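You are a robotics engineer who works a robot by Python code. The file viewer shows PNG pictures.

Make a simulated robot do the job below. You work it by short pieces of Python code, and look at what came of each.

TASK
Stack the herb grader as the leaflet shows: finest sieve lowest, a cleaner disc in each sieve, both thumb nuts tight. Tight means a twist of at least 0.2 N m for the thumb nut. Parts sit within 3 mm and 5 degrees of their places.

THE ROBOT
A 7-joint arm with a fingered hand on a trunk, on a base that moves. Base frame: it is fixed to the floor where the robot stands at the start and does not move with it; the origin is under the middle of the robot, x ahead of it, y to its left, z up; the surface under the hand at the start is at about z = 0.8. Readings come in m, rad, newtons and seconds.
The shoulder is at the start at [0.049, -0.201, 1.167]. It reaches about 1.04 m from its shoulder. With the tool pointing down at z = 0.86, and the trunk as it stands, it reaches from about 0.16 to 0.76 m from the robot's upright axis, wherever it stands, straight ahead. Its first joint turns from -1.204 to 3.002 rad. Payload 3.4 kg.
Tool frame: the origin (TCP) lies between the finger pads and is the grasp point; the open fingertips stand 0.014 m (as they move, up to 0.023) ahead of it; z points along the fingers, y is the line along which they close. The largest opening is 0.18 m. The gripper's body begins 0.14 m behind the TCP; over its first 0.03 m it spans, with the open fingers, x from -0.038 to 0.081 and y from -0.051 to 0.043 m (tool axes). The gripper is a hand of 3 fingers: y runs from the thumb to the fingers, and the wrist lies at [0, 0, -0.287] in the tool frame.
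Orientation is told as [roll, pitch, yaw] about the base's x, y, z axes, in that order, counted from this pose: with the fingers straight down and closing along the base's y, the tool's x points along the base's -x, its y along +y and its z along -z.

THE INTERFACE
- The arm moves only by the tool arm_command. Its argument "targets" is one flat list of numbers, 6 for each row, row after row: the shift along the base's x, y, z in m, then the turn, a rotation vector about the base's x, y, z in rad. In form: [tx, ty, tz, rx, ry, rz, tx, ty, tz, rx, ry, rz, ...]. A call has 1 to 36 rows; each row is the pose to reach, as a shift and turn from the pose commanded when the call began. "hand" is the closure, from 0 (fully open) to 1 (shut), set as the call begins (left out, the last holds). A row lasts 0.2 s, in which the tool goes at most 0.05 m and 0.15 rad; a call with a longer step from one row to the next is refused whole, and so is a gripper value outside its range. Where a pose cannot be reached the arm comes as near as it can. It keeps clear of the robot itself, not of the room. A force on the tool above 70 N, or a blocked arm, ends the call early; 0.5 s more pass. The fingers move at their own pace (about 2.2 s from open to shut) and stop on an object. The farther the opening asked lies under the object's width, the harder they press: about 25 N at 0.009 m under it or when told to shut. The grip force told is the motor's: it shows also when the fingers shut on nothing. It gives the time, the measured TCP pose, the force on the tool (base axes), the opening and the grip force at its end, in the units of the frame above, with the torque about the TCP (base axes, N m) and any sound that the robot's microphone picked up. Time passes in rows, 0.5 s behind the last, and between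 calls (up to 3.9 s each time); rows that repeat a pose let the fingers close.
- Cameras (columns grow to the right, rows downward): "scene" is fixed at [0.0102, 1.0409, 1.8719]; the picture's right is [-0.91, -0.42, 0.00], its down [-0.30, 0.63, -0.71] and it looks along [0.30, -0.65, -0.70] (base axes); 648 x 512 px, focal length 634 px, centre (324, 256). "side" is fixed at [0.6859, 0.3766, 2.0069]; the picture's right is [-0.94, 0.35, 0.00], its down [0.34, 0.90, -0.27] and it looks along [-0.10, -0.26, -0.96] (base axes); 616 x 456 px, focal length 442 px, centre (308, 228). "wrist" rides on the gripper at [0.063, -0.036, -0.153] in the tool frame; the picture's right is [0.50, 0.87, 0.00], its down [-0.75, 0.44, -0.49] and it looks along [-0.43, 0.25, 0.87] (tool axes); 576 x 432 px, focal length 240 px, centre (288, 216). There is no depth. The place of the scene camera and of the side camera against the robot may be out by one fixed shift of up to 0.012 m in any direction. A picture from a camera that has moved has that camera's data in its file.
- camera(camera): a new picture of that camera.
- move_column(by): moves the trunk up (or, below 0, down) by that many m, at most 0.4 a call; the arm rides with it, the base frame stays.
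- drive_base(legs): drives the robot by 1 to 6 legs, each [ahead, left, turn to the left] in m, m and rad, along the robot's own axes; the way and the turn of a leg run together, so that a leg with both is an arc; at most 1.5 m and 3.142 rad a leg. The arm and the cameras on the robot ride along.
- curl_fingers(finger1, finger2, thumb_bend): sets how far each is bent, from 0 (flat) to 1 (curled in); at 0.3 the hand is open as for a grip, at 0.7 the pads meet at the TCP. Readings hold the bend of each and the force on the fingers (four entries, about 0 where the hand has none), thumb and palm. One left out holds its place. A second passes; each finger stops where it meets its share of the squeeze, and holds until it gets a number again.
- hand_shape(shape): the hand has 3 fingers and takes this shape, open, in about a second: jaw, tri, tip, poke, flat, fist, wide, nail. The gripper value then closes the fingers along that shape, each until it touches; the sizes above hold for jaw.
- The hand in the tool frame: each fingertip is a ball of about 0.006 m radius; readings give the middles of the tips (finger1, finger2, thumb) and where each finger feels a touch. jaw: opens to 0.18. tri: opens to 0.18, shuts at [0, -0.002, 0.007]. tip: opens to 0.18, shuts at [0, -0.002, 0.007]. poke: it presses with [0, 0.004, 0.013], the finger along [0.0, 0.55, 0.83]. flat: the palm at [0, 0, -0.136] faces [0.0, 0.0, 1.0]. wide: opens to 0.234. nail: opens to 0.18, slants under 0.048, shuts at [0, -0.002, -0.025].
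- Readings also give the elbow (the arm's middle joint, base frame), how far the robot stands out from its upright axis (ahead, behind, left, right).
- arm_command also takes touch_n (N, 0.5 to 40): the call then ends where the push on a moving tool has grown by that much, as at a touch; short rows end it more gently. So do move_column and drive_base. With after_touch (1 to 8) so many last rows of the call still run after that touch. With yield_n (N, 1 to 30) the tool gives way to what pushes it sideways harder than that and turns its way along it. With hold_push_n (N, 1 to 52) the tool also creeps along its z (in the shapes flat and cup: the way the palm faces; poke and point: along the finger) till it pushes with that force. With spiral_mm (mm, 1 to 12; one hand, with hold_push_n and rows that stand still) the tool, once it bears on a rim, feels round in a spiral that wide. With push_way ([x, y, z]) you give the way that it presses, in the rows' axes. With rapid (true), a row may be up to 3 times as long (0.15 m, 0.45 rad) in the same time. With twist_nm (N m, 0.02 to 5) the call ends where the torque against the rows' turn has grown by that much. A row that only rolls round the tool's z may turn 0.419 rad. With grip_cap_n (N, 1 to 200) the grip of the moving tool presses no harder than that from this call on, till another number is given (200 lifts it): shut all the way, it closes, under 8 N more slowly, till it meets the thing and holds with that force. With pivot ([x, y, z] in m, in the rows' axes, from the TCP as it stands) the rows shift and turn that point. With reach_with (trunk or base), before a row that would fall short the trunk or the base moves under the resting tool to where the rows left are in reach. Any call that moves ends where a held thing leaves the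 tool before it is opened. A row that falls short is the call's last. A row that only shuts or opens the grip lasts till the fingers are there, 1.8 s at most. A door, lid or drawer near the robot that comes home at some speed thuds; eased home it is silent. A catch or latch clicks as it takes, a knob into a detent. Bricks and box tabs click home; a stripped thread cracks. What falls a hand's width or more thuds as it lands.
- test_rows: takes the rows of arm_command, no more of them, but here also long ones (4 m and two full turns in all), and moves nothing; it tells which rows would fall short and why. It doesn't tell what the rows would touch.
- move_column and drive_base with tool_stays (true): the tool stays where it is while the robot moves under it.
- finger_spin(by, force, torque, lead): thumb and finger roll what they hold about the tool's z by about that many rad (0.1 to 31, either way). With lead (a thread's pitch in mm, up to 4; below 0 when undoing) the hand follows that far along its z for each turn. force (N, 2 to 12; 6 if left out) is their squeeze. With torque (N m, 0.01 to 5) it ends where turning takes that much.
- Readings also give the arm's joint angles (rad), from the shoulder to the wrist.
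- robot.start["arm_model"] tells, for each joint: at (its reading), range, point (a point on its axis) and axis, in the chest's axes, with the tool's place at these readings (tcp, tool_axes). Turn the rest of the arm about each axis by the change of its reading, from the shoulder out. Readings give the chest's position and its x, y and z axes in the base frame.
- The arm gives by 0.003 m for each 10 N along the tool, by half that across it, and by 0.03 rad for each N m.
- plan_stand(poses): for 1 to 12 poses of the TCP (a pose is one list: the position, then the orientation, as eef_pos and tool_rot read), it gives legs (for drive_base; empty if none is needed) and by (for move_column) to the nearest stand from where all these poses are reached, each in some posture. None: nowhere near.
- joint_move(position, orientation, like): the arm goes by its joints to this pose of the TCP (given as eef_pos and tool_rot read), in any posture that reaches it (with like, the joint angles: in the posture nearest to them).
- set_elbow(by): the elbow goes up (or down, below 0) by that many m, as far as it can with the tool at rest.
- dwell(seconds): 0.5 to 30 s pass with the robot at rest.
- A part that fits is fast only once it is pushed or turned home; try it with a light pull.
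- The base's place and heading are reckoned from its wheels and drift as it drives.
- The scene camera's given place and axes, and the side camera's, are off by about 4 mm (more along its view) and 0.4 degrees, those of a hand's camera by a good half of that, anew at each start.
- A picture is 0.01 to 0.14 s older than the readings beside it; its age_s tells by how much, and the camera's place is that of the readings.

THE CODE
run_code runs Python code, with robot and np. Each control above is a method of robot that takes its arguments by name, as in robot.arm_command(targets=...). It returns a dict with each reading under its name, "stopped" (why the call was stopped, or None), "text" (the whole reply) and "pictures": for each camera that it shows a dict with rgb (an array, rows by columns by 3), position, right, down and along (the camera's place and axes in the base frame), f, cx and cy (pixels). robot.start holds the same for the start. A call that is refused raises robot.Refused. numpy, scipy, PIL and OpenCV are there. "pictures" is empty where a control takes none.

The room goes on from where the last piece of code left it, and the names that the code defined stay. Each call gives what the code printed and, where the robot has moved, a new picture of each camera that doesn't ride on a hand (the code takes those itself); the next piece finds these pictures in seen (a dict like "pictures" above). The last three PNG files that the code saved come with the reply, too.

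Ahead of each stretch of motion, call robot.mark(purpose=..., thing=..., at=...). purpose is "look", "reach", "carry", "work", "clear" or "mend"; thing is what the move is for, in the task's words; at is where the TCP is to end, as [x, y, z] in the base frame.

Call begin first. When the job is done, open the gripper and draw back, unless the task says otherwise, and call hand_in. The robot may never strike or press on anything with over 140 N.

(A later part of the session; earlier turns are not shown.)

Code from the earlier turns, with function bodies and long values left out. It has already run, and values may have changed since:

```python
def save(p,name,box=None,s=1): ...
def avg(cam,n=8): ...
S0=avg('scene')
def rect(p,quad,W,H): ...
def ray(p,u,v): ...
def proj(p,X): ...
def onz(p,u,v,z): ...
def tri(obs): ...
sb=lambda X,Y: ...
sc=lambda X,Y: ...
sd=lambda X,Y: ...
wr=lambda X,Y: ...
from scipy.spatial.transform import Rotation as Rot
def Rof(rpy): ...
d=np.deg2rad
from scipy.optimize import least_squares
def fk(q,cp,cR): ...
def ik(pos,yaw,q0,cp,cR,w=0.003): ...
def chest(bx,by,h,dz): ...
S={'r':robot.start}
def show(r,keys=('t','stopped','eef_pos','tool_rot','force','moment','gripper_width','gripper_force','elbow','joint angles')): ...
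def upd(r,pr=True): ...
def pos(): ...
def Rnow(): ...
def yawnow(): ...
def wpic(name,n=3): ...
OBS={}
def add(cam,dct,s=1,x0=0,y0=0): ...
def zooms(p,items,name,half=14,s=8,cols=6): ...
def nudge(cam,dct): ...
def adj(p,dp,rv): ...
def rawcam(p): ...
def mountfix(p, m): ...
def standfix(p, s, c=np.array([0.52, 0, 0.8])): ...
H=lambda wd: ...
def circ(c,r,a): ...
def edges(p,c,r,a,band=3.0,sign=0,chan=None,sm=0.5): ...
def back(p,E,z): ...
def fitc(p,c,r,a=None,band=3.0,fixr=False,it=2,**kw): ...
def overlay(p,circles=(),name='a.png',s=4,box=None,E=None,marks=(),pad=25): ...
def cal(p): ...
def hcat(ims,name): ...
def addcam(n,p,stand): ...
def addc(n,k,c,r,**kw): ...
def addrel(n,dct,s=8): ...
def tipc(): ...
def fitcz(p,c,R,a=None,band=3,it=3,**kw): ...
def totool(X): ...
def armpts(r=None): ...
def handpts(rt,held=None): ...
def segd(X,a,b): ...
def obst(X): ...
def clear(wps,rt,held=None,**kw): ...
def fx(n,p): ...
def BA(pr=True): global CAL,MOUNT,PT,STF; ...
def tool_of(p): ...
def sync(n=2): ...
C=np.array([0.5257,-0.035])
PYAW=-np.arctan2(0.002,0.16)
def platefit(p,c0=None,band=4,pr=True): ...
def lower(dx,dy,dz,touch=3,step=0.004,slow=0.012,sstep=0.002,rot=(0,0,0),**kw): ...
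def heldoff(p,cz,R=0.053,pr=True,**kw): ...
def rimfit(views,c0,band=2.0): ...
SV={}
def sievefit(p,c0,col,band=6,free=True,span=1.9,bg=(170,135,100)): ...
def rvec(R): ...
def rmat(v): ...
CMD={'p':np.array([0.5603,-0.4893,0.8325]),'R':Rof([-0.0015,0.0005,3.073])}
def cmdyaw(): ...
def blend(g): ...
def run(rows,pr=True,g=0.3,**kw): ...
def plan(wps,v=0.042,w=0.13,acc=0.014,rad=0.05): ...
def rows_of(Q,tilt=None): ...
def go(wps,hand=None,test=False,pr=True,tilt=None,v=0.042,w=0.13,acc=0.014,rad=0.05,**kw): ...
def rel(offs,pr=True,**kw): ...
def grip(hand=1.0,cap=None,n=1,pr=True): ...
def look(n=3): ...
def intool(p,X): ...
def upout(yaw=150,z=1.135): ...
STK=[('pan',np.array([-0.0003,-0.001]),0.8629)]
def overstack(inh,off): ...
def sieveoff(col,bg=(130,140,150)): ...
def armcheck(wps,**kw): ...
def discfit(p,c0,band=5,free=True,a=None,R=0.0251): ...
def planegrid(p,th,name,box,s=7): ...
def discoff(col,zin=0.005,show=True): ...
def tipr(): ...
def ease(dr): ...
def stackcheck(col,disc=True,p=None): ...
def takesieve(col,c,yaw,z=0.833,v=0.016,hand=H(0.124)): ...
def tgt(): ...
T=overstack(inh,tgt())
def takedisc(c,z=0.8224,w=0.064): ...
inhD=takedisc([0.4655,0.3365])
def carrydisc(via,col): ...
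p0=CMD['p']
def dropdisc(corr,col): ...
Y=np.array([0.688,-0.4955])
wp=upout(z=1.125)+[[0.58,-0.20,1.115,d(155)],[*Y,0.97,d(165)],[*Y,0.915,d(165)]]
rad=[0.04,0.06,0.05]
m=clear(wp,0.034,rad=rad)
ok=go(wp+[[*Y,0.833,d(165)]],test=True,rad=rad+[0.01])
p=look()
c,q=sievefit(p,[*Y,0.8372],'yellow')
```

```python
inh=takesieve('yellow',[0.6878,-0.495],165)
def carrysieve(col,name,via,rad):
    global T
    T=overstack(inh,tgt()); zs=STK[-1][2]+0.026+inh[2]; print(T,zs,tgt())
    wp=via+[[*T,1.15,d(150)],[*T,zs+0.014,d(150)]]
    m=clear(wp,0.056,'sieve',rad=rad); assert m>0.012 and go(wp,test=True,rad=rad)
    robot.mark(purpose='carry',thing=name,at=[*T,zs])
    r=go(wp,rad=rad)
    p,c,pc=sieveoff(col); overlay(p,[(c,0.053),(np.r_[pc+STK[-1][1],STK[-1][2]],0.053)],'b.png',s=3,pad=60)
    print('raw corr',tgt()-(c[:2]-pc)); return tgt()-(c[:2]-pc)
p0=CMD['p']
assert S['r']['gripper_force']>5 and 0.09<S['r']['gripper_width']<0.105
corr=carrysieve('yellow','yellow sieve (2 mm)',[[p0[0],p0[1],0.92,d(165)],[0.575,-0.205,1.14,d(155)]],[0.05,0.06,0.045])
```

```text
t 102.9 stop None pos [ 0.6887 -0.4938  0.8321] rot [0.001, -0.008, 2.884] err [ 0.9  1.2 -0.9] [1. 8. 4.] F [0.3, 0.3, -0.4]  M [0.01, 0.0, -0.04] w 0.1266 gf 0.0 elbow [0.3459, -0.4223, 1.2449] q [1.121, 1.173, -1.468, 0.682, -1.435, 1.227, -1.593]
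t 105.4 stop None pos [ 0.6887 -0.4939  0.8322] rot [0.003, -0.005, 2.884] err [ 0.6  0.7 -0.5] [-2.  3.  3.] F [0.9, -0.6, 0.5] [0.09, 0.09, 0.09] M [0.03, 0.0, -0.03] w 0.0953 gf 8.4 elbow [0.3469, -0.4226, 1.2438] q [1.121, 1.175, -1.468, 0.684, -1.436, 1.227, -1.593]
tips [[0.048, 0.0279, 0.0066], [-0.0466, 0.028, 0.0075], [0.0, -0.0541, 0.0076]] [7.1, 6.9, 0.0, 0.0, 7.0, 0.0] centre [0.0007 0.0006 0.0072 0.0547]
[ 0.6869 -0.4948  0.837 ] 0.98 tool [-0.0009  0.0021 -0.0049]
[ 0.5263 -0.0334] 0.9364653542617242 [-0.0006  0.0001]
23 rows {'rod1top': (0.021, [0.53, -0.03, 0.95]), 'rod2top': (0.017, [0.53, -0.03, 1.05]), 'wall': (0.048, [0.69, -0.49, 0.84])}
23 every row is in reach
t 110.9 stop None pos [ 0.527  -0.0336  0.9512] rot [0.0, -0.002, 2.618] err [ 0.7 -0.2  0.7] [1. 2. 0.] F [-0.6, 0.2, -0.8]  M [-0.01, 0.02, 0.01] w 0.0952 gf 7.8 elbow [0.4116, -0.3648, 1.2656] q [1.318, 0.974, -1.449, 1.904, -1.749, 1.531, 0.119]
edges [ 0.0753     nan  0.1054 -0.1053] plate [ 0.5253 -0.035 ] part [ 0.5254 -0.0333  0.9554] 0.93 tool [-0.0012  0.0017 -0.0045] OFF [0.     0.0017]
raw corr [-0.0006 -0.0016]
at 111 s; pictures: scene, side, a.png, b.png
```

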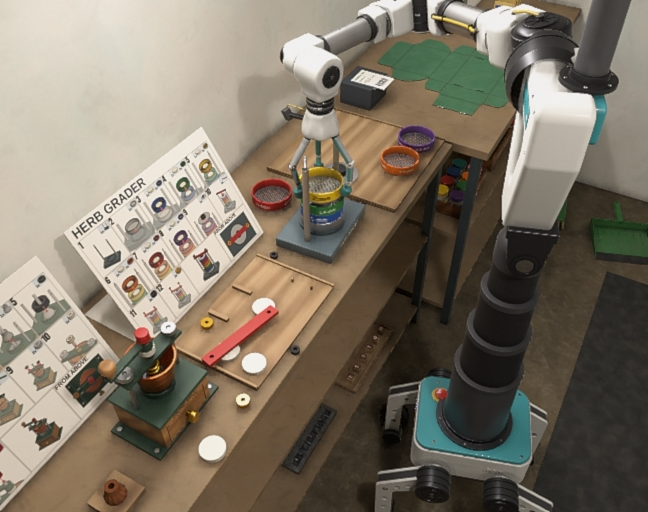

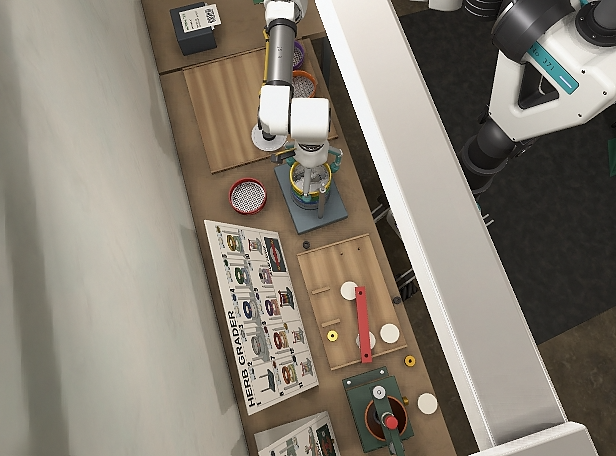

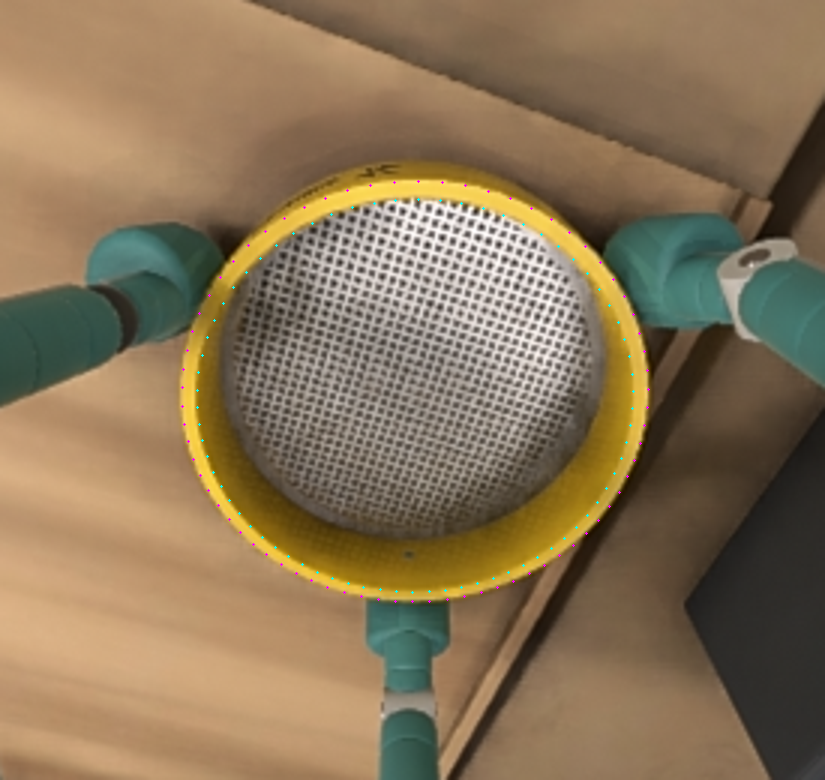

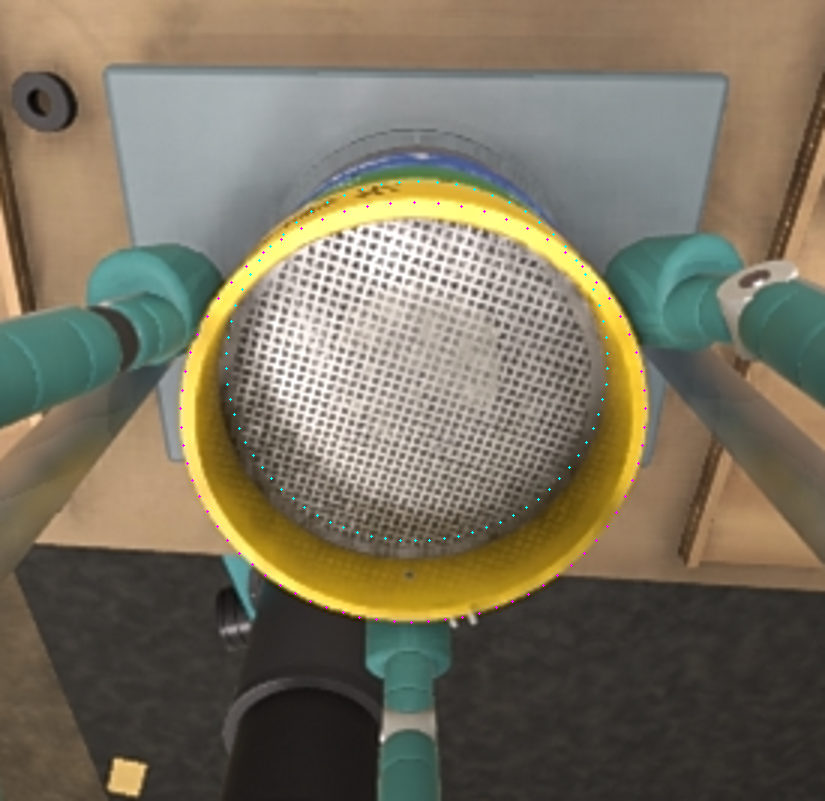

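```python
def seatsieve(col,name,corr):
    r=lower(corr[0],corr[1],0.019,touch=4,slow=0.011)
    p,c,pc=sieveoff(col); pitch=(c[2]+pos()[2]-intool(p,c)[2])/2-STK[-1][2]; off=c[:2]-pc; print('pitch',pitch)
    if r['stopped'] and abs(pitch-0.0262)<0.0018 and np.linalg.norm(off)<0.0019:
        robot.mark(purpose='clear',thing=name,at=[*CMD['p'][:2],1.12])
        r=grip(H(0.122),pr=False); STK.append((col,off,STK[-1][2]+0.0261))
        p,cs,pc=stackcheck(col,False); STK[-1]=(col,cs[:2]-pc,STK[-1][2]); print('released',STK[-1])
        overlay(p,[(cs,0.053)],'a.png',s=3,pad=50)
    else: overlay(p,[(c,0.053)],'a.png',s=3,pad=50); print('STILL HELD')
seatsieve('yellow','yellow sieve (2 mm)',[-0.0004,-0.0005])
```

```text
t 113.1 stop stopped in row 8: the force on the tool changed by as much a pos [ 0.5254 -0.0349  0.9358] rot [0.002, -0.002, 2.618] err [-0.7 -1.   0. ] [-1.  2.  0.] F [0.8, -0.2, 0.7]  M [-0.04, 0.04, 0.01] w 0.0958 gf 7.8 elbow [0.4078, -0.3641, 1.2634] q [1.33, 0.977, -1.494, 1.899, -1.754, 1.496, 0.119]
edges [ 0.0754     nan  0.1047 -0.1054] plate [ 0.5254 -0.0354] part [ 0.5252 -0.0351  0.9406] 0.98 tool [-0.0007  0.0017 -0.005 ] OFF [-0.0003  0.0002]
pitch 0.02530687448827018
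plate [ 0.5259 -0.0354] sieve [ 0.5251 -0.035   0.9406] 0.96 off [-0.0008  0.0003]
released ('yellow', array([-0.0008,  0.0003]), 0.9415)
at 114 s; pictures: scene, side, a.png
```

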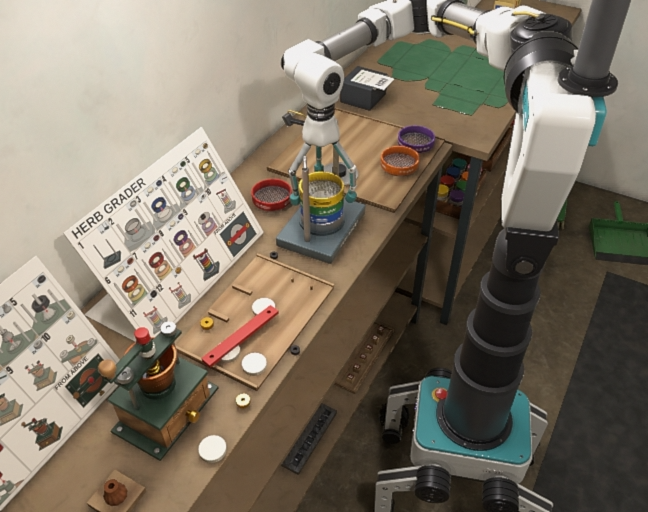

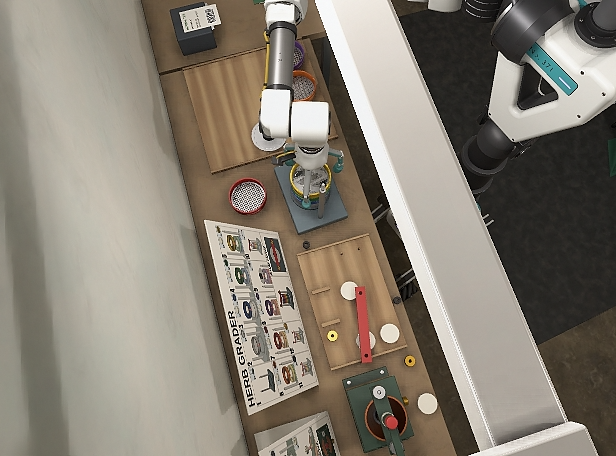

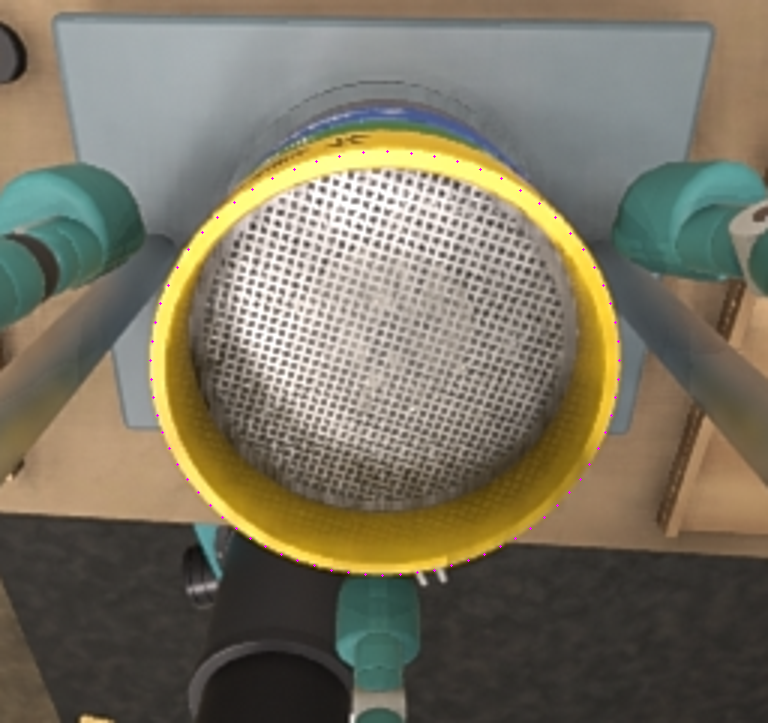

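```python
STK[-1]=('yellow',STK[-1][1],0.9410)
def armclear(q,cp,cR):
    _,_,J,A=fk(q,cp,cR); off=-A[5]*0.065
    X=np.vstack([np.linspace(J[1],J[3],12),np.linspace(J[3],J[4]+off*0.2,5),np.linspace(J[4]+off*.3,J[5]+off,14),np.linspace(J[5]+off,J[5],4)])
    rr=np.r_[[0.06]*12,[0.06]*5,[0.036]*10,[0.044]*8]
    o={k:round(float((v-rr).min()),3) for k,v in obst(X).items()}; k=min(o,key=o.get); return k,o[k],J[3],X
r=S['r']; cpn,cRn=np.array(r['chest position']),np.array(r['chest axes']).T; qn=np.array(r['joint angles'])
tg2=dict(d4=([0.471,0.404,0.822],140),d6=([0.451,0.596,0.814],120),bar=([0.528,0.356,0.828],72),d1=([0.526,0.263,0.822],150),d5=([0.5365,0.397,0.822],150),n1=([0.6136,0.3556,0.822],120),n2=([0.449,0.486,0.814],120),w1=([0.59,0.101,0.812],120),w2=([0.4155,0.331,0.812],150),orange=([0.436,-0.36,0.833],150),red=([0.694,-0.086,0.825],150),purple=([0.4315,-0.478,0.833],150),lid=([0.574,-0.249,0.83],150),hi=([0.526,-0.035,1.15],150))
for dx,dy,dz in[(0.01,0.16,0),(0.01,0.2,0),(0.01,0.18,0.08)]:
    print(dx,dy,dz); cp=cpn+[dx,dy,dz]
    for k,(P_,y) in tg2.items():
        q=qn.copy()
        for t in np.linspace(0.2,1,5): q,e=ik((1-t)*np.array([0.53,dy-0.035,1.13])+t*np.array(P_),d(150+(y-150)*t),q,cp,cRn)
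        print('  ',k,np.round(q,2),round(e,4),*armclear(q,cp,cRn)[:3])
X=armclear(qn,cpn,cRn)[3]
hcat([overlay(fx('S',seen['scene']),[],None,s=3,box=(250,0,560,200),marks=X),overlay(fx('D',seen['side']),[],None,s=3,box=(230,0,380,200),marks=X)],'a.png')
```

```text
0.01 0.16 0
   d4 [ 1.2   0.23 -1.6   1.43 -1.93  1.42  0.6 ] 0.0 rod2top 0.044 [0.474  0.0528 1.1747]
   d6 [ 1.18 -0.33 -1.58  0.7  -1.91  1.37  0.79] 0.0001 mill 0.045 [0.3966 0.2523 1.1822]
   bar [ 1.18  0.35 -1.52  1.41 -1.93  1.44  1.63] 0.0 rod2top 0.025 [0.4746 0.0077 1.1741]
   d1 [ 1.19  0.58 -1.58  1.6  -1.9   1.37  0.25] 0.0 rod2top 0.027 [ 0.466  -0.0797  1.19  ]
   d5 [ 1.22  0.24 -1.58  1.26 -1.88  1.39  0.25] 0.0 rod2top 0.047 [0.4775 0.0527 1.1839]
   n1 [ 1.22  0.28 -1.53  1.1  -1.85  1.37  0.55] 0.0 rod2top 0.039 [0.4801 0.0339 1.1881]
   n2 [ 1.18  0.01 -1.59  1.22 -1.94  1.42  0.96] 0.0 mill 0.07 [0.4542 0.1349 1.1669]
   w1 [ 1.15  0.9  -1.53  1.56 -1.84  1.28  0.41] 0.0 rod1top 0.033 [ 0.4179 -0.192   1.209 ]
   w2 [ 1.15  0.41 -1.63  1.74 -2.    1.42  0.57] 0.0 rod2top 0.015 [ 0.4689 -0.0162  1.1648]
   orange [ 1.26  1.82 -1.9   1.52 -1.44  0.94 -1.16] 0.0 rod1top 0.218 [ 0.1442 -0.3615  1.3258]
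   red [ 1.17  1.04 -1.49  1.14 -1.65  1.24 -0.7 ] 0.0 wall 0.093 [ 0.3911 -0.2334  1.2302]
   purple [ 1.36  1.78 -2.06  1.15 -1.2   0.97 -1.57] 0.0001 rod1top 0.33 [ 0.1536 -0.3607  1.3118]
   lid [ 1.13  1.47 -1.62  1.39 -1.53  1.08 -0.9 ] 0.0 rod1top 0.102 [ 0.2685 -0.3297  1.2833]
   hi [ 1.62  1.34 -1.3   1.9  -1.46  1.87 -0.23] 0.0 wall 0.241 [ 0.3189 -0.3049  1.3293]
0.01 0.2 0
   d4 [ 1.19  0.34 -1.6   1.54 -1.94  1.42  0.61] 0.0 rod2top 0.044 [0.4752 0.0529 1.1751]
   d6 [ 1.18 -0.19 -1.59  0.92 -1.92  1.39  0.87] 0.0 mill 0.045 [0.4246 0.2474 1.1749]
   bar [ 1.17  0.45 -1.51  1.5  -1.93  1.43  1.62] 0.0 rod2top 0.026 [0.4714 0.0085 1.1757]
   d1 [ 1.19  0.68 -1.58  1.66 -1.9   1.36  0.21] 0.0 rod2top 0.029 [ 0.4548 -0.0764  1.195 ]
   d5 [ 1.21  0.34 -1.58  1.37 -1.88  1.38  0.26] 0.0 rod2top 0.048 [0.4788 0.0527 1.1846]
   n1 [ 1.22  0.39 -1.53  1.2  -1.85  1.37  0.55] 0.0 rod2top 0.04 [0.4794 0.0344 1.1891]
   n2 [ 1.17  0.12 -1.59  1.36 -1.95  1.43  0.99] 0.0 mill 0.069 [0.4638 0.1347 1.1644]
   w1 [ 1.15  0.98 -1.54  1.58 -1.82  1.26  0.35] 0.0 rod1top 0.04 [ 0.4006 -0.1778  1.2171]
   w2 [ 1.14  0.51 -1.63  1.83 -2.01  1.41  0.55] 0.0 rod2top 0.019 [ 0.4633 -0.0165  1.1678]
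   orange [ 1.29  1.82 -1.94  1.4  -1.37  0.95 -1.3 ] 0.0001 rod1top 0.218 [ 0.144  -0.3216  1.3221]
   red [ 1.16  1.08 -1.49  1.1  -1.62  1.23 -0.79] 0.0 rod1top 0.093 [ 0.3803 -0.2055  1.2335]
   purple [ 1.37  1.73 -2.13  0.99 -1.06  0.98 -1.72] 0.0001 rod1top 0.33 [ 0.1705 -0.3186  1.3058]
   lid [ 1.13  1.49 -1.63  1.3  -1.47  1.07 -1.02] 0.0 rod1top 0.102 [ 0.2623 -0.2925  1.2856]
   hi [ 1.62  1.42 -1.29  1.87 -1.47  1.87 -0.34] 0.0 wall 0.246 [ 0.2912 -0.2806  1.3277]
0.01 0.18 0.08
   d4 [ 1.07  0.25 -1.61  1.35 -2.03  1.32  0.54] 0.0 rod2top 0.078 [0.4544 0.0619 1.2116]
   d6 [ 1.05 -0.33 -1.56  0.6  -2.02  1.27  0.71] 0.0001 mill 0.045 [0.3763 0.2669 1.2193]
   bar [ 1.04  0.36 -1.5   1.32 -2.03  1.34  1.56] 0.0 rod2top 0.052 [0.453  0.0195 1.2096]
   d1 [ 1.08  0.58 -1.61  1.49 -1.98  1.25  0.18] 0.0 rod2top 0.052 [ 0.4499 -0.063   1.2344]
   d5 [ 1.1   0.24 -1.6   1.17 -1.95  1.28  0.19] 0.0 rod2top 0.082 [0.4601 0.067  1.2229]
   n1 [ 1.11  0.27 -1.53  0.99 -1.91  1.26  0.48] 0.0 rod2top 0.071 [0.4632 0.0541 1.2279]
   n2 [ 1.04  0.03 -1.59  1.14 -2.05  1.33  0.89] 0.0 mill 0.073 [0.4334 0.1428 1.2004]
   w1 [ 1.04  0.87 -1.56  1.42 -1.88  1.14  0.34] 0.0 rod2top 0.041 [ 0.4099 -0.1642  1.2567]
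   w2 [ 1.03  0.43 -1.66  1.64 -2.11  1.32  0.5 ] 0.0 rod2top 0.044 [ 0.447  -0.0093  1.2049]
   orange [ 1.05  1.66 -1.98  1.33 -1.21  0.69 -1.31] 0.0001 rod1top 0.217 [ 0.1988 -0.3335  1.3861]
   red [ 1.05  0.96 -1.5   0.96 -1.61  1.1  -0.81] 0.0 wall 0.1 [ 0.3947 -0.194   1.274 ]
   purple [ 0.98  1.58 -2.11  0.96 -0.68  0.73 -1.84] 0.0002 rod1top 0.33 [ 0.219  -0.3275  1.3676]
   lid [ 0.97  1.36 -1.64  1.2  -1.44  0.91 -1.01] 0.0 rod1top 0.102 [ 0.2915 -0.2941  1.3307]
   hi [ 1.49  1.42 -1.37  1.93 -1.54  1.69 -0.3 ] 0.0 wall 0.244 [ 0.2914 -0.3006  1.3943]
at 114 s; pictures: a.png
```

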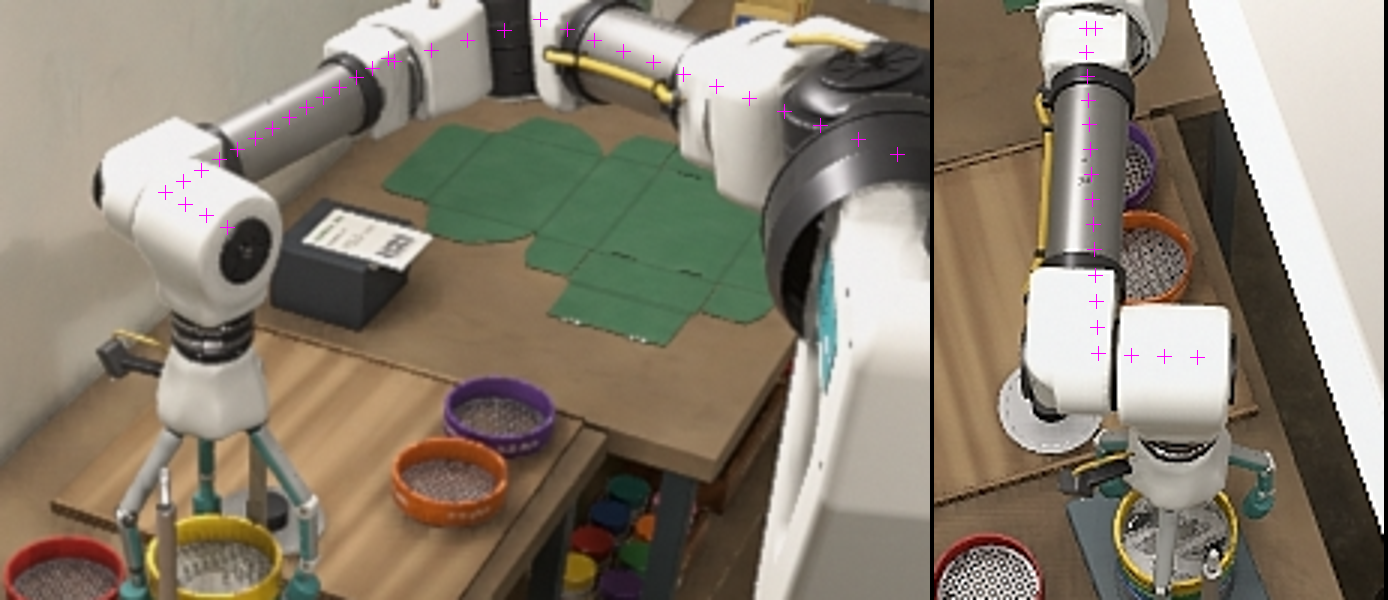

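```python
r=upd(robot.move_column(by=0.09)); blend(1)
D4=np.array([0.471,0.404])
robot.mark(purpose='reach',thing='cleaner disc',at=[*D4,0.823])
wp=upout(z=1.135)+[[0.465,0.204,1.09,d(142)]]
m=clear(wp,0.067,rad=[0.04]); assert m>0.014
r=go(wp,rad=[0.04],hand=H(0.122))
pA=look(); print(pos())
r=upd(robot.drive_base(legs=[[0.056,0.192,0.0]])); blend(1); print(r['robot x, y, heading'],r['chest position'])
pB=avg('wrist',3); addcam('WB1',pB,2)
overlay(CAL['WB1'],[],'a.png',s=2,box=(0,0,576,432),marks=[PT[k] for k in PT if (PT[k]-pB['position'])@pB['along']>0.05])
```

```text
t:116.1 | stopped:None | eef_pos:[0.526, -0.0351, 1.0262] | tool_rot:[0.002, -0.003, 2.618] | force:[0.2, 0.1, 0.4] | moment:[0.01, 0.01, 0.0] | gripper_width:0.1213 | gripper_force:0.0 | elbow:[0.3981, -0.3615, 1.3039] | joint angles:[1.087, 0.948, -1.194, 1.899, -1.848, 1.639, 0.084]
12 rows {'rod1top': (0.022, [0.53, -0.04, 1.04]), 'rod2top': (0.016, [0.49, 0.11, 1.11])}
t 118.9 stop None pos [0.4654 0.205  1.0888] rot [-0.002, 0.006, 2.477] err [ 0.4  1.  -1.2] [-2. -6. -1.] F [0.2, -0.3, -0.5]  M [0.01, -0.03, 0.02] w 0.1214 gf 0.0 elbow [0.4824, -0.1416, 1.3285] q [1.34, 0.346, -1.36, 1.707, -1.785, 1.733, 0.654]
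[0.4654 0.205  1.0888]
t:121.1 | stopped:None | eef_pos:[0.4771, 0.4023, 1.0886] | tool_rot:[-0.004, 0.006, 2.478] | force:[0.4, -0.1, 0.0] | moment:[-0.02, -0.05, 0.02] | gripper_width:0.1214 | gripper_force:0.0 | elbow:[0.4942, 0.0585, 1.3312] | joint angles:[1.34, 0.346, -1.36, 1.709, -1.785, 1.733, 0.656]
[0.0502, 0.2552, 0.242] [0.0633, 0.2511, 1.4104]
at 121 s; pictures: scene, side, a.png
```

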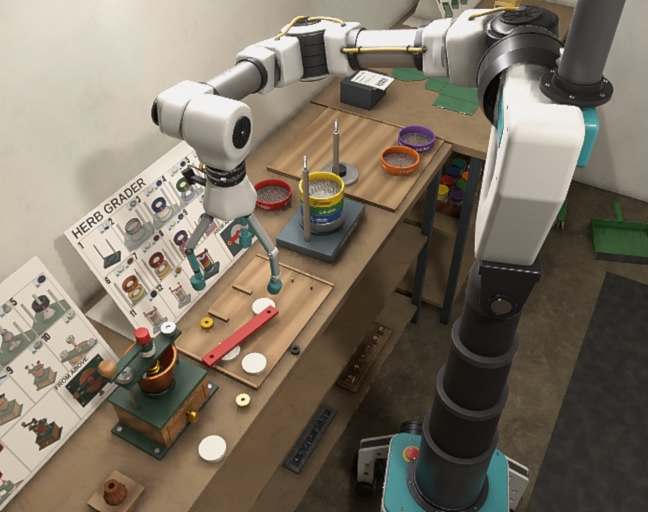

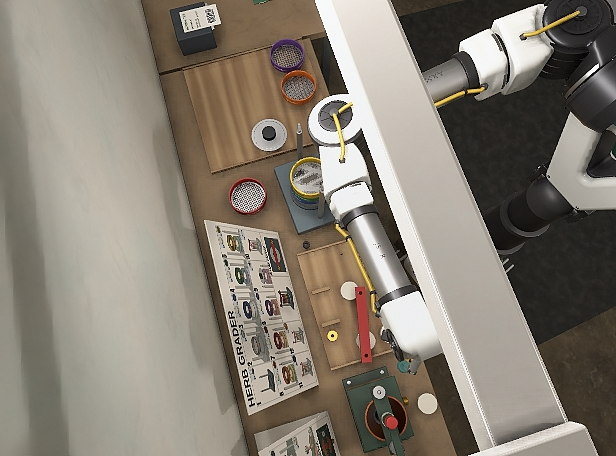

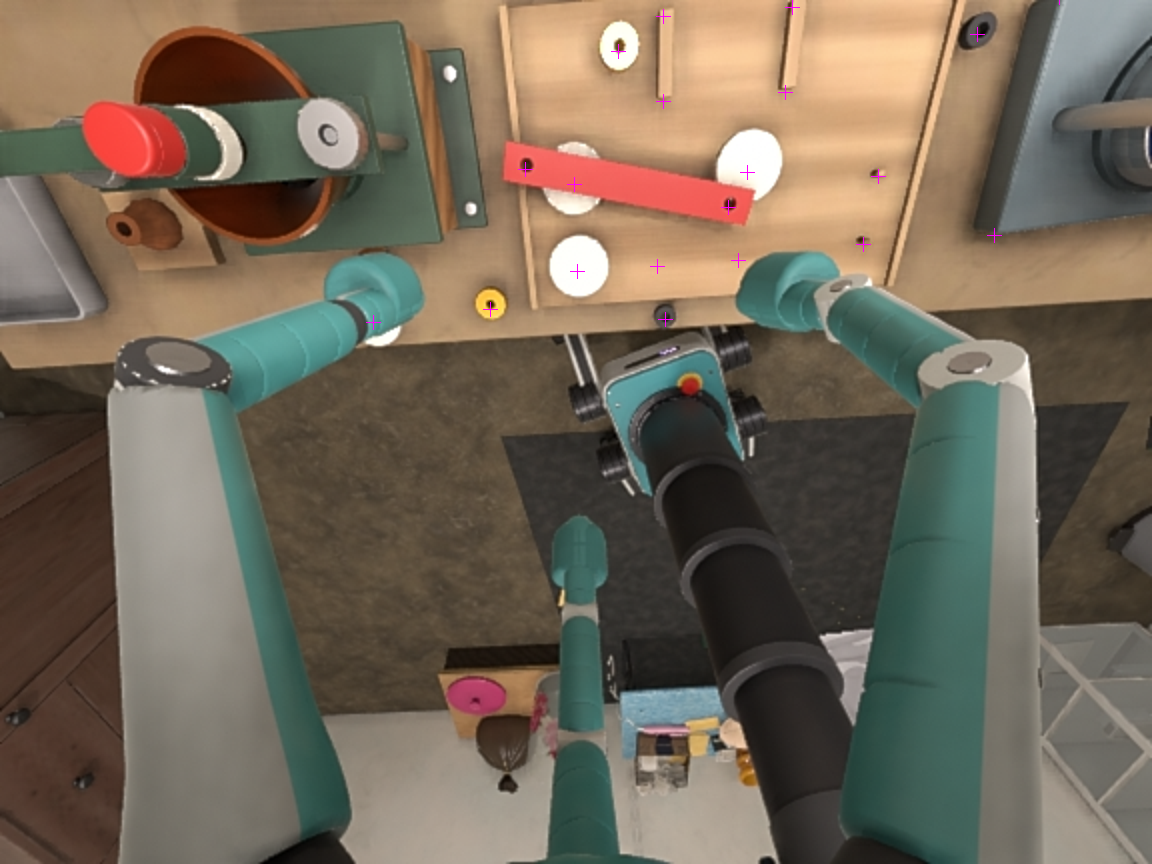

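```python
addc('WB1','d4',PT['d4']+[0.003,0,0],0.025,sign=1)
zooms(pB,{k:proj(CAL['WB1'],PT[k]) for k in['n1','n2','w1','w2','bh1','bh2','peg1','peg2','bc2']},'a.png',half=12,s=12,cols=5)
def ob(u,v): return (CAL['WB1'],u/2,v/2)
print('crank end',tri([ob(329,133),(CAL['S'],168.5,327),(CAL['D'],379,392)]))
print('red cap',tri([ob(120,138),(CAL['S'],142.5,334),(CAL['D'],391,421)]))
print('mill corner top near',tri([ob(441,240),(CAL['S'],160+236/5,235+688/5)]))
print('mill foot near',tri([ob(487,226),(CAL['S'],160+290/5,235+762/5)]))
print('knob',tri([(CAL['S'],160+168/5,235+905/5),(CAL['D'],280+755/6,225+1055/6)]))
print('wood handle',tri([(CAL['S'],107,368),(CAL['W1'],1108/2,674/2)]))
save(fx('S',S0),'b.png',(85,310,255,480),6)
```

```text
WB1 d4 [0.474  0.4021 0.8178] 0.025 1.0
crank end (array([0.5754, 0.5032, 0.9876]), [[0.2, 3.2], [-0.6, -0.1], [-0.9, -0.3]])
red cap (array([0.5794, 0.5597, 1.0315]), [[4.6, 4.3], [-0.8, -0.8], [-0.4, 0.8]])
mill corner top near (array([0.516 , 0.4958, 0.8751]), [[0.4, 0.4], [-0.4, 0.0]])
mill foot near (array([0.5148, 0.4753, 0.7997]), [[0.1, 0.1], [-0.1, -0.0]])
knob (array([0.5037, 0.5672, 0.8381]), [[0.6, -0.2], [-0.1, 0.4]])
wood handle (array([0.5836, 0.6419, 1.0329]), [[0.9, 0.5], [-0.2, 0.7]])
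at 121 s; pictures: a.png, b.png
```

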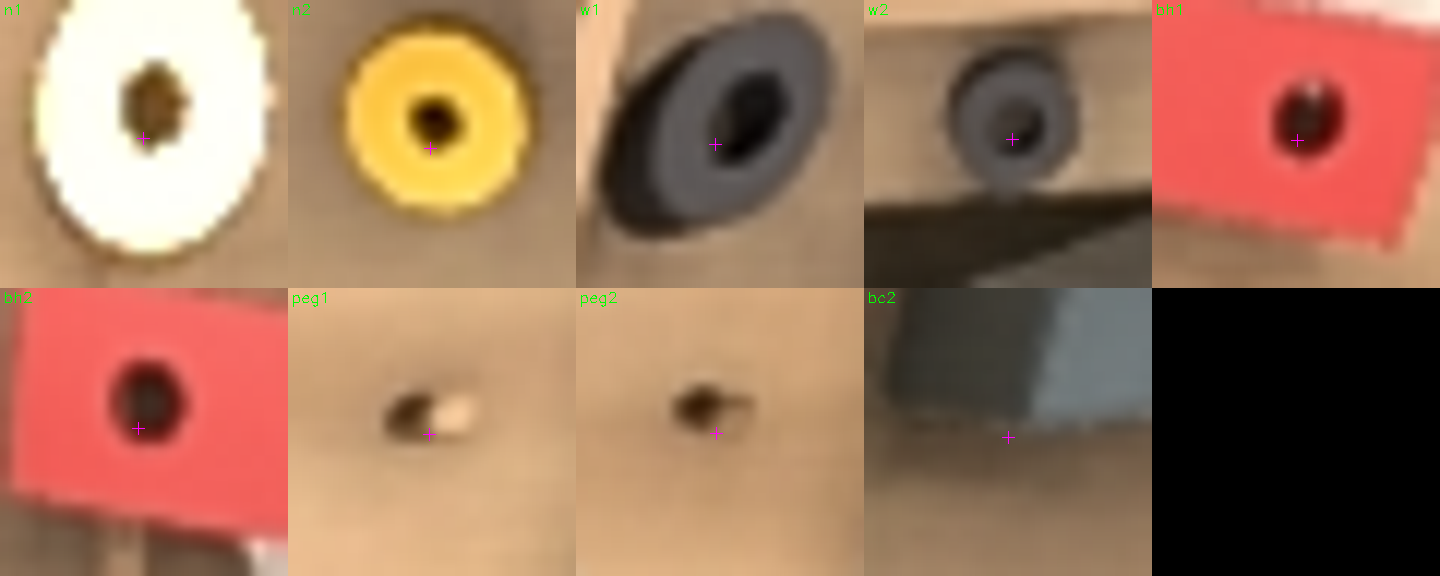

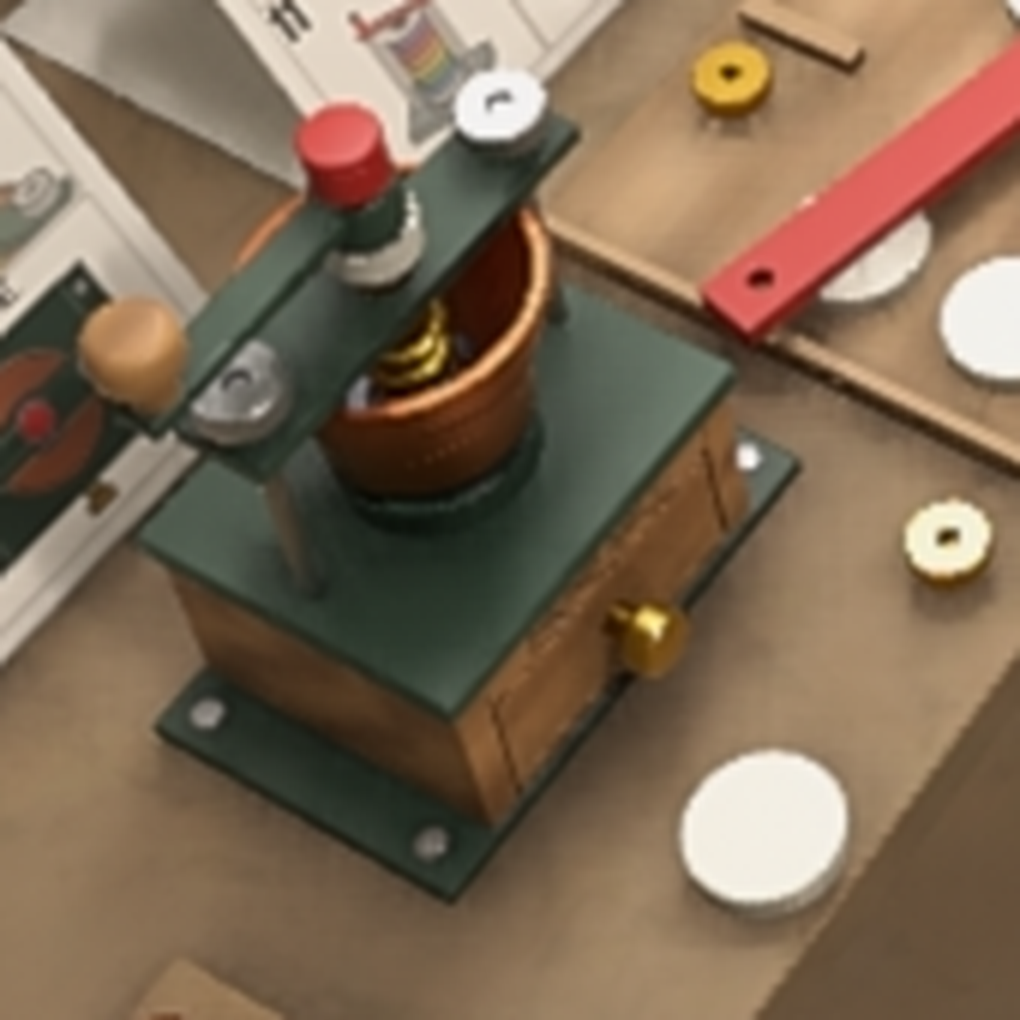

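```python
addrel('WB1',dict(n1=(11,-33),n2=(5,-28),w1=(32,-26),w2=(2,-13),bh1=(10,-23),bh2=(10,-26),peg1=(21,-18),peg2=(17,-21),bc2=(18,-12)),12)
import inspect
PTA={k:v.copy() for k,v in PT.items()}; CALA=dict(CAL); MOUNTA=MOUNT.copy(); CA=C.copy()
# rigid shift of this stand against the last one, from the new picture alone
ks=[k for c_,k in OBS if c_=='WB1']
def f(x):
    q=adj(standfix(cal(pB),x[:3]),[0,0,x[3]],[x[4],x[5],0])
    return np.r_[(proj(q,np.array([PTA[k] for k in ks]))-np.array([OBS[('WB1',k)] for k in ks])).ravel()/0.4,x[3]/0.001,x[4:6]/0.002]
s=least_squares(f,np.zeros(6),loss='soft_l1',x_scale=1e-3); print(s.x,np.round(s.fun*0.4,1))
SB=s.x[:3].copy()
def toB(X):
    c0=np.array([0.52,0,0.8]); X=np.array(X,float); return c0+Rot.from_euler('z',-SB[2]).as_matrix()@(X-c0-[SB[0],SB[1],0])
def setB():
    global PT,C,PYAW,SVB
    PT={k:toB(v) for k,v in PTA.items()}; C=toB([*CA,0.8])[:2]; PYAW=-np.arctan2(0.002,0.16)-SB[2]; SVB={k:toB(v) for k,v in SV.items()}
    for n in('S','D'):
        q=adj(CALA[n],0,[0,0,-SB[2]]); q['position']=toB(CALA[n]['position']); CAL[n]=q
setB(); print(C,PT['d4'],PT['d6'],PT['rod1top'],PT['rod2top'])
_ob=obst
def boxd(X,lo,hi): return np.linalg.norm(np.maximum(0,np.maximum(np.array(lo)-X,X-np.array(hi))),axis=1)
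def obst(X):
    o=_ob(X)
    o['mill']=np.min([boxd(X,[0.518,0.49,0.8],[0.655,0.635,0.877]),boxd(X,[0.517,0.468,0.79],[0.655,0.66,0.805]),segd(X,[0.506,0.566,0.838],[0.52,0.566,0.838])-0.011,
      np.hypot(np.maximum(0,np.hypot(X[:,0]-0.585,X[:,1]-0.562)-0.052),np.maximum(0,X[:,2]-0.945)),boxd(X,[0.56,0.483,0.87],[0.605,0.64,0.99]),segd(X,[0.583,0.56,1.02],[0.587,0.642,1.022])-0.018],0)
    return o
D4=PT['d4'][:2]
wp=[[*D4,0.866,d(120)]]
clear(wp,0.067); clear(wp+[[*D4,0.822,d(120)]],0.038)
r=go(wp)
p=look(); c,q=discfit(p,[*D4,0.8162],free=False); print(c,q,c-p['tp'],c-CMD['p'],discfit(p,[*D4,0.8162]))
overlay(p,[(c,0.025)],'a.png',s=2,box=(0,0,576,432))
```

```text
[-0.0013  0.0009  0.0036 -0.0004  0.0017  0.0005] [-0.2  0.1  0.3 -0.1 -0.1  0.5 -0.4  0.1  0.5 -0.4  0.3  0.1 -0.1 -0.3 -0.2 -0.1 -0.1  0.4  0.2 -0.2 -0.2  0.3  0.1]
[ 0.5269 -0.0359] [0.4738 0.4032 0.8178] [0.4542 0.5953 0.809 ] [ 0.5258 -0.116   1.0741] [0.5284 0.0439 1.0739]
9 rows {'mill': (0.026, [0.47, 0.4, 0.92])}
10 rows {'mill': (0.026, [0.47, 0.4, 0.92])}
t 123.3 stop None pos [0.473  0.4001 0.8665] rot [-0.002, 0.002, 2.095] err [-0.8 -3.1  0.5] [-1. -3.  1.] F [0.0, 0.7, -0.6]  M [0.01, 0.02, -0.02] w 0.1214 gf 0.0 elbow [0.455, 0.0582, 1.2195] q [1.037, 0.321, -1.501, 1.503, -2.084, 1.443, 0.918]
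[0.4708 0.4018 0.8162] 0.93 [-0.0023  0.0009 -0.0525] [-0.0027 -0.0004 -0.0499] (array([0.4711, 0.4017, 0.8171]), 0.93)
at 123 s; pictures: scene, side, a.png
```

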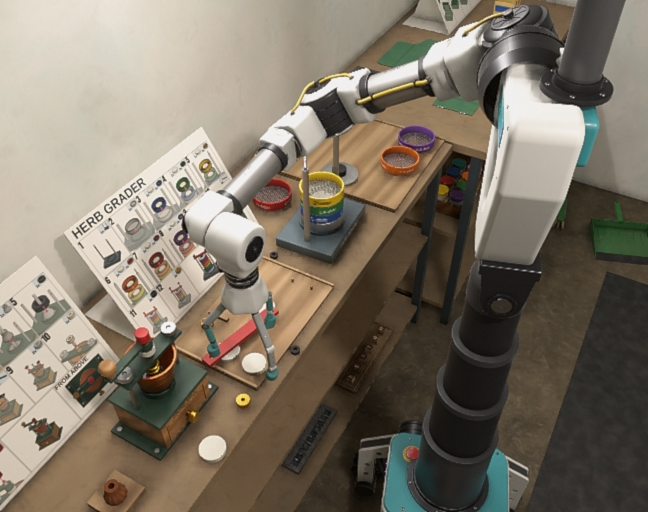

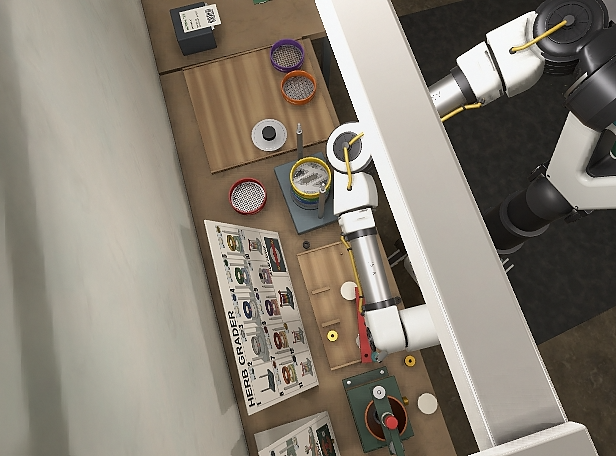

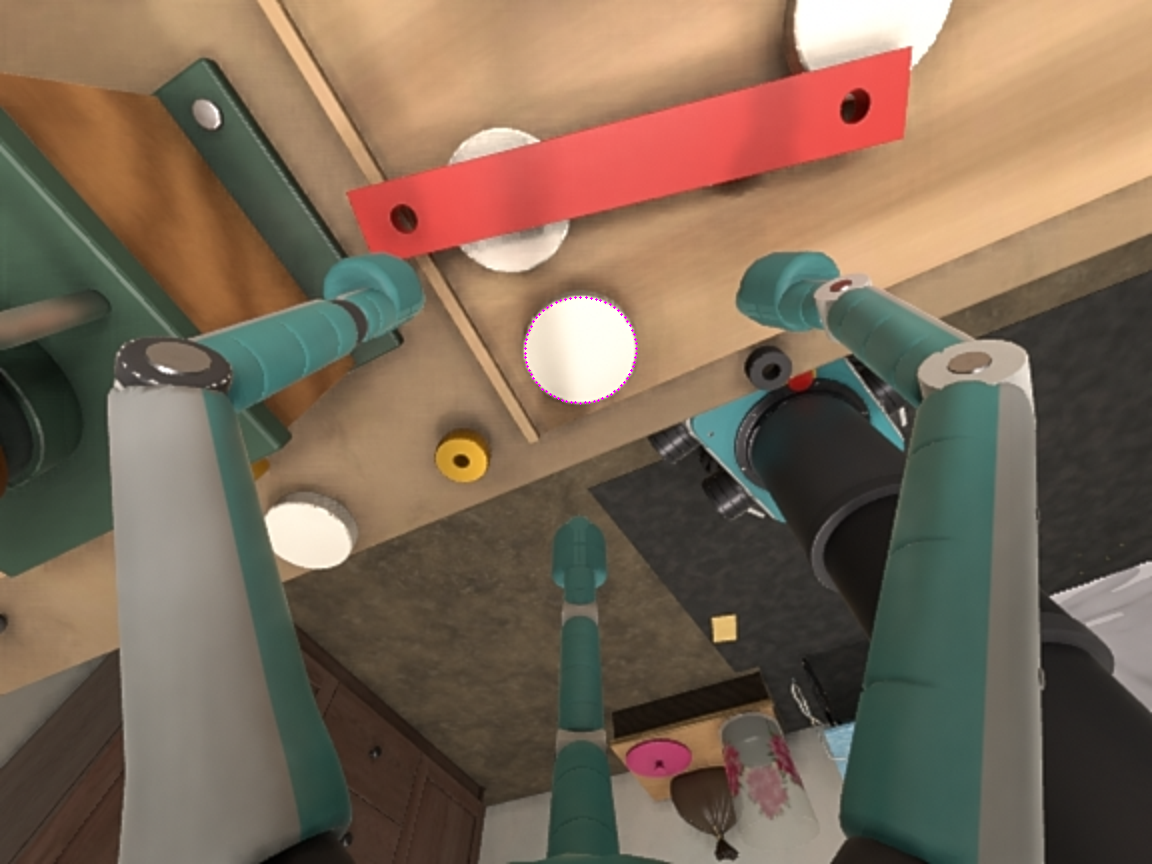

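```python
inhD=takedisc([0.4715,0.4022],z=0.8226,w=0.061)
```

```text
t 125.8 stop None pos [0.4719 0.401  0.8241] rot [-0.002, 0.002, 2.095] err [ 0.4 -1.2  1.5] [-1. -2.  0.] F [-0.3, -0.1, -1.2]  M [-0.02, -0.04, 0.03] w 0.0603 gf 0.1 elbow [0.444, 0.063, 1.2005] q [0.984, 0.298, -1.524, 1.422, -2.124, 1.372, 0.887]
[0.1, 0.1, 0.0, 0.0, 0.0, 0.0] None
t 127.2 stop None pos [0.4718 0.401  0.8241] rot [-0.002, 0.002, 2.095] err [ 0.2 -0.8  1. ] [-0. -1.  0.] F [-0.1, 0.7, 0.4] [0.04, 0.06, -0.1] M [0.0, 0.01, 0.01] w 0.0453 gf 7.5 elbow [0.444, 0.063, 1.2005] q [0.984, 0.298, -1.524, 1.422, -2.124, 1.372, 0.887]
tips [[0.0262, 0.015, 0.0074], [-0.0244, 0.0138, 0.0063], [-0.0006, -0.0268, 0.0065]] [7.4, 7.6, 0.0, 0.0, 7.8, 0.0] centre [0.0012 0.0015 0.0067 0.0284]
[[0.0231, 0.0141, 0.0075], [-0.0203, 0.0135, 0.0069], [0.0006, -0.0235, 0.0078]]
[0.4705 0.4006 0.816 ] 0.82 tool [-0.0002  0.002   0.0075]
at 127 s; pictures: scene, side, a.png
```

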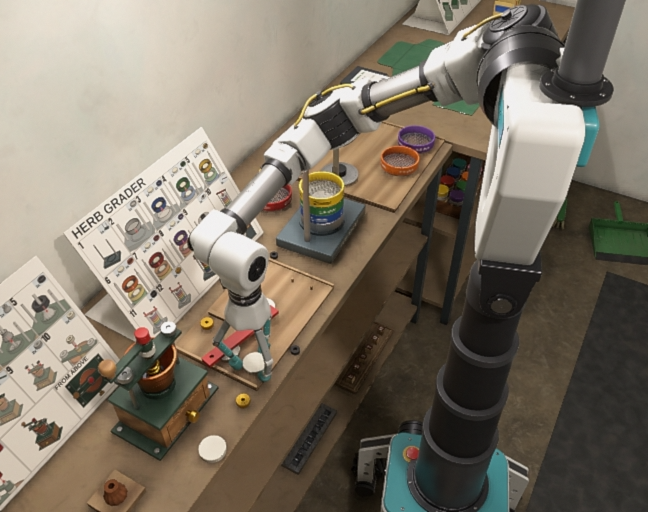

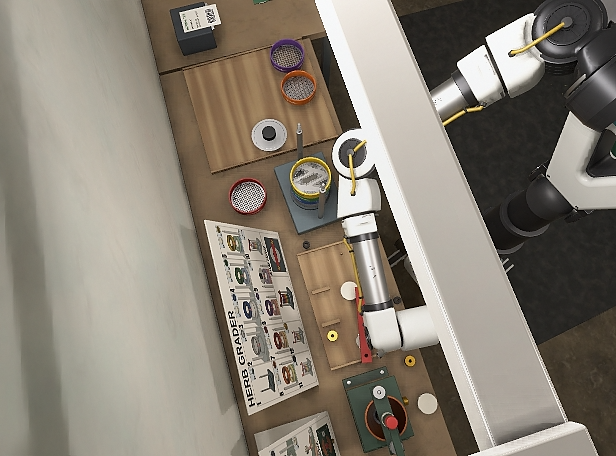

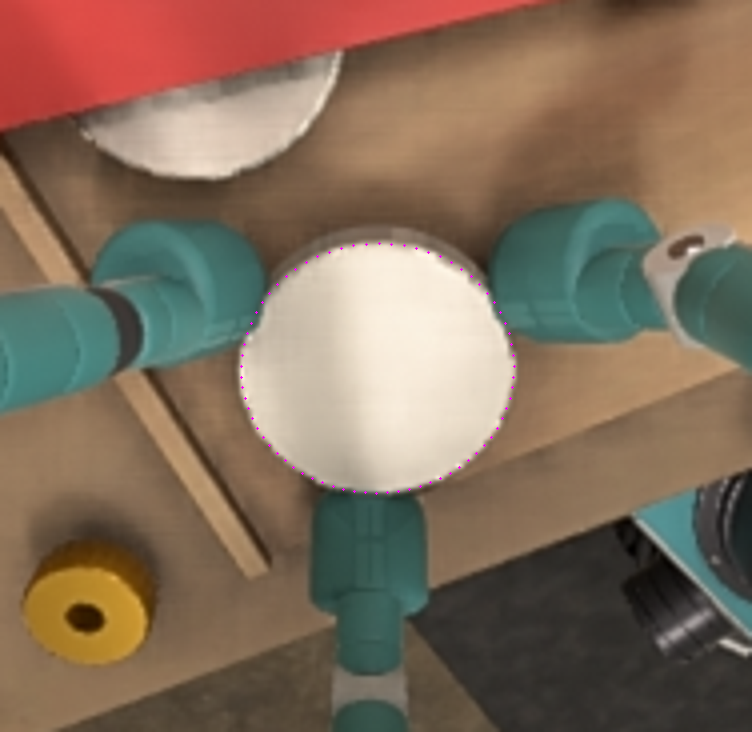

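```python
p0=CMD['p']
corr=carrydisc([[p0[0],p0[1]-0.005,0.90,d(120)],[0.49,0.15,1.115,d(147)]],'yellow')
p=look(); print(platefit(p,pr=False))
```

```text
21 rows {'rod1top': (0.025, [0.53, -0.03, 0.98]), 'rod2top': (0.022, [0.53, -0.03, 0.96]), 'mill': (0.041, [0.47, 0.4, 0.82])}
21 every row is in reach
t 132.8 stop None pos [ 0.5264 -0.0339  0.9589] rot [0.0, 0.002, 2.612] err [-0.2  0.7 -1.1] [-1. -2. -6.] F [0.4, -0.5, -0.1]  M [0.0, -0.03, -0.02] w 0.0449 gf 8.0 elbow [0.2944, -0.2738, 1.368] q [1.075, 1.396, -1.442, 1.874, -1.778, 1.257, -0.293]
[8.2, 8.2, 0.1, 0.0, 6.8, 0.0] [0.001  0.0019 0.007  0.0288]
sieve [ 0.5239 -0.0379  0.9408] 0.97 disc [ 0.5256 -0.0348  0.9514] 0.86 tool [0.0004 0.0016 0.0062] OFF [0.0018 0.0031]
raw corr [-0.002  -0.0039]
[ 0.0728 -0.0774  0.1029 -0.1074]
at 133 s; pictures: scene, side, a.png
```

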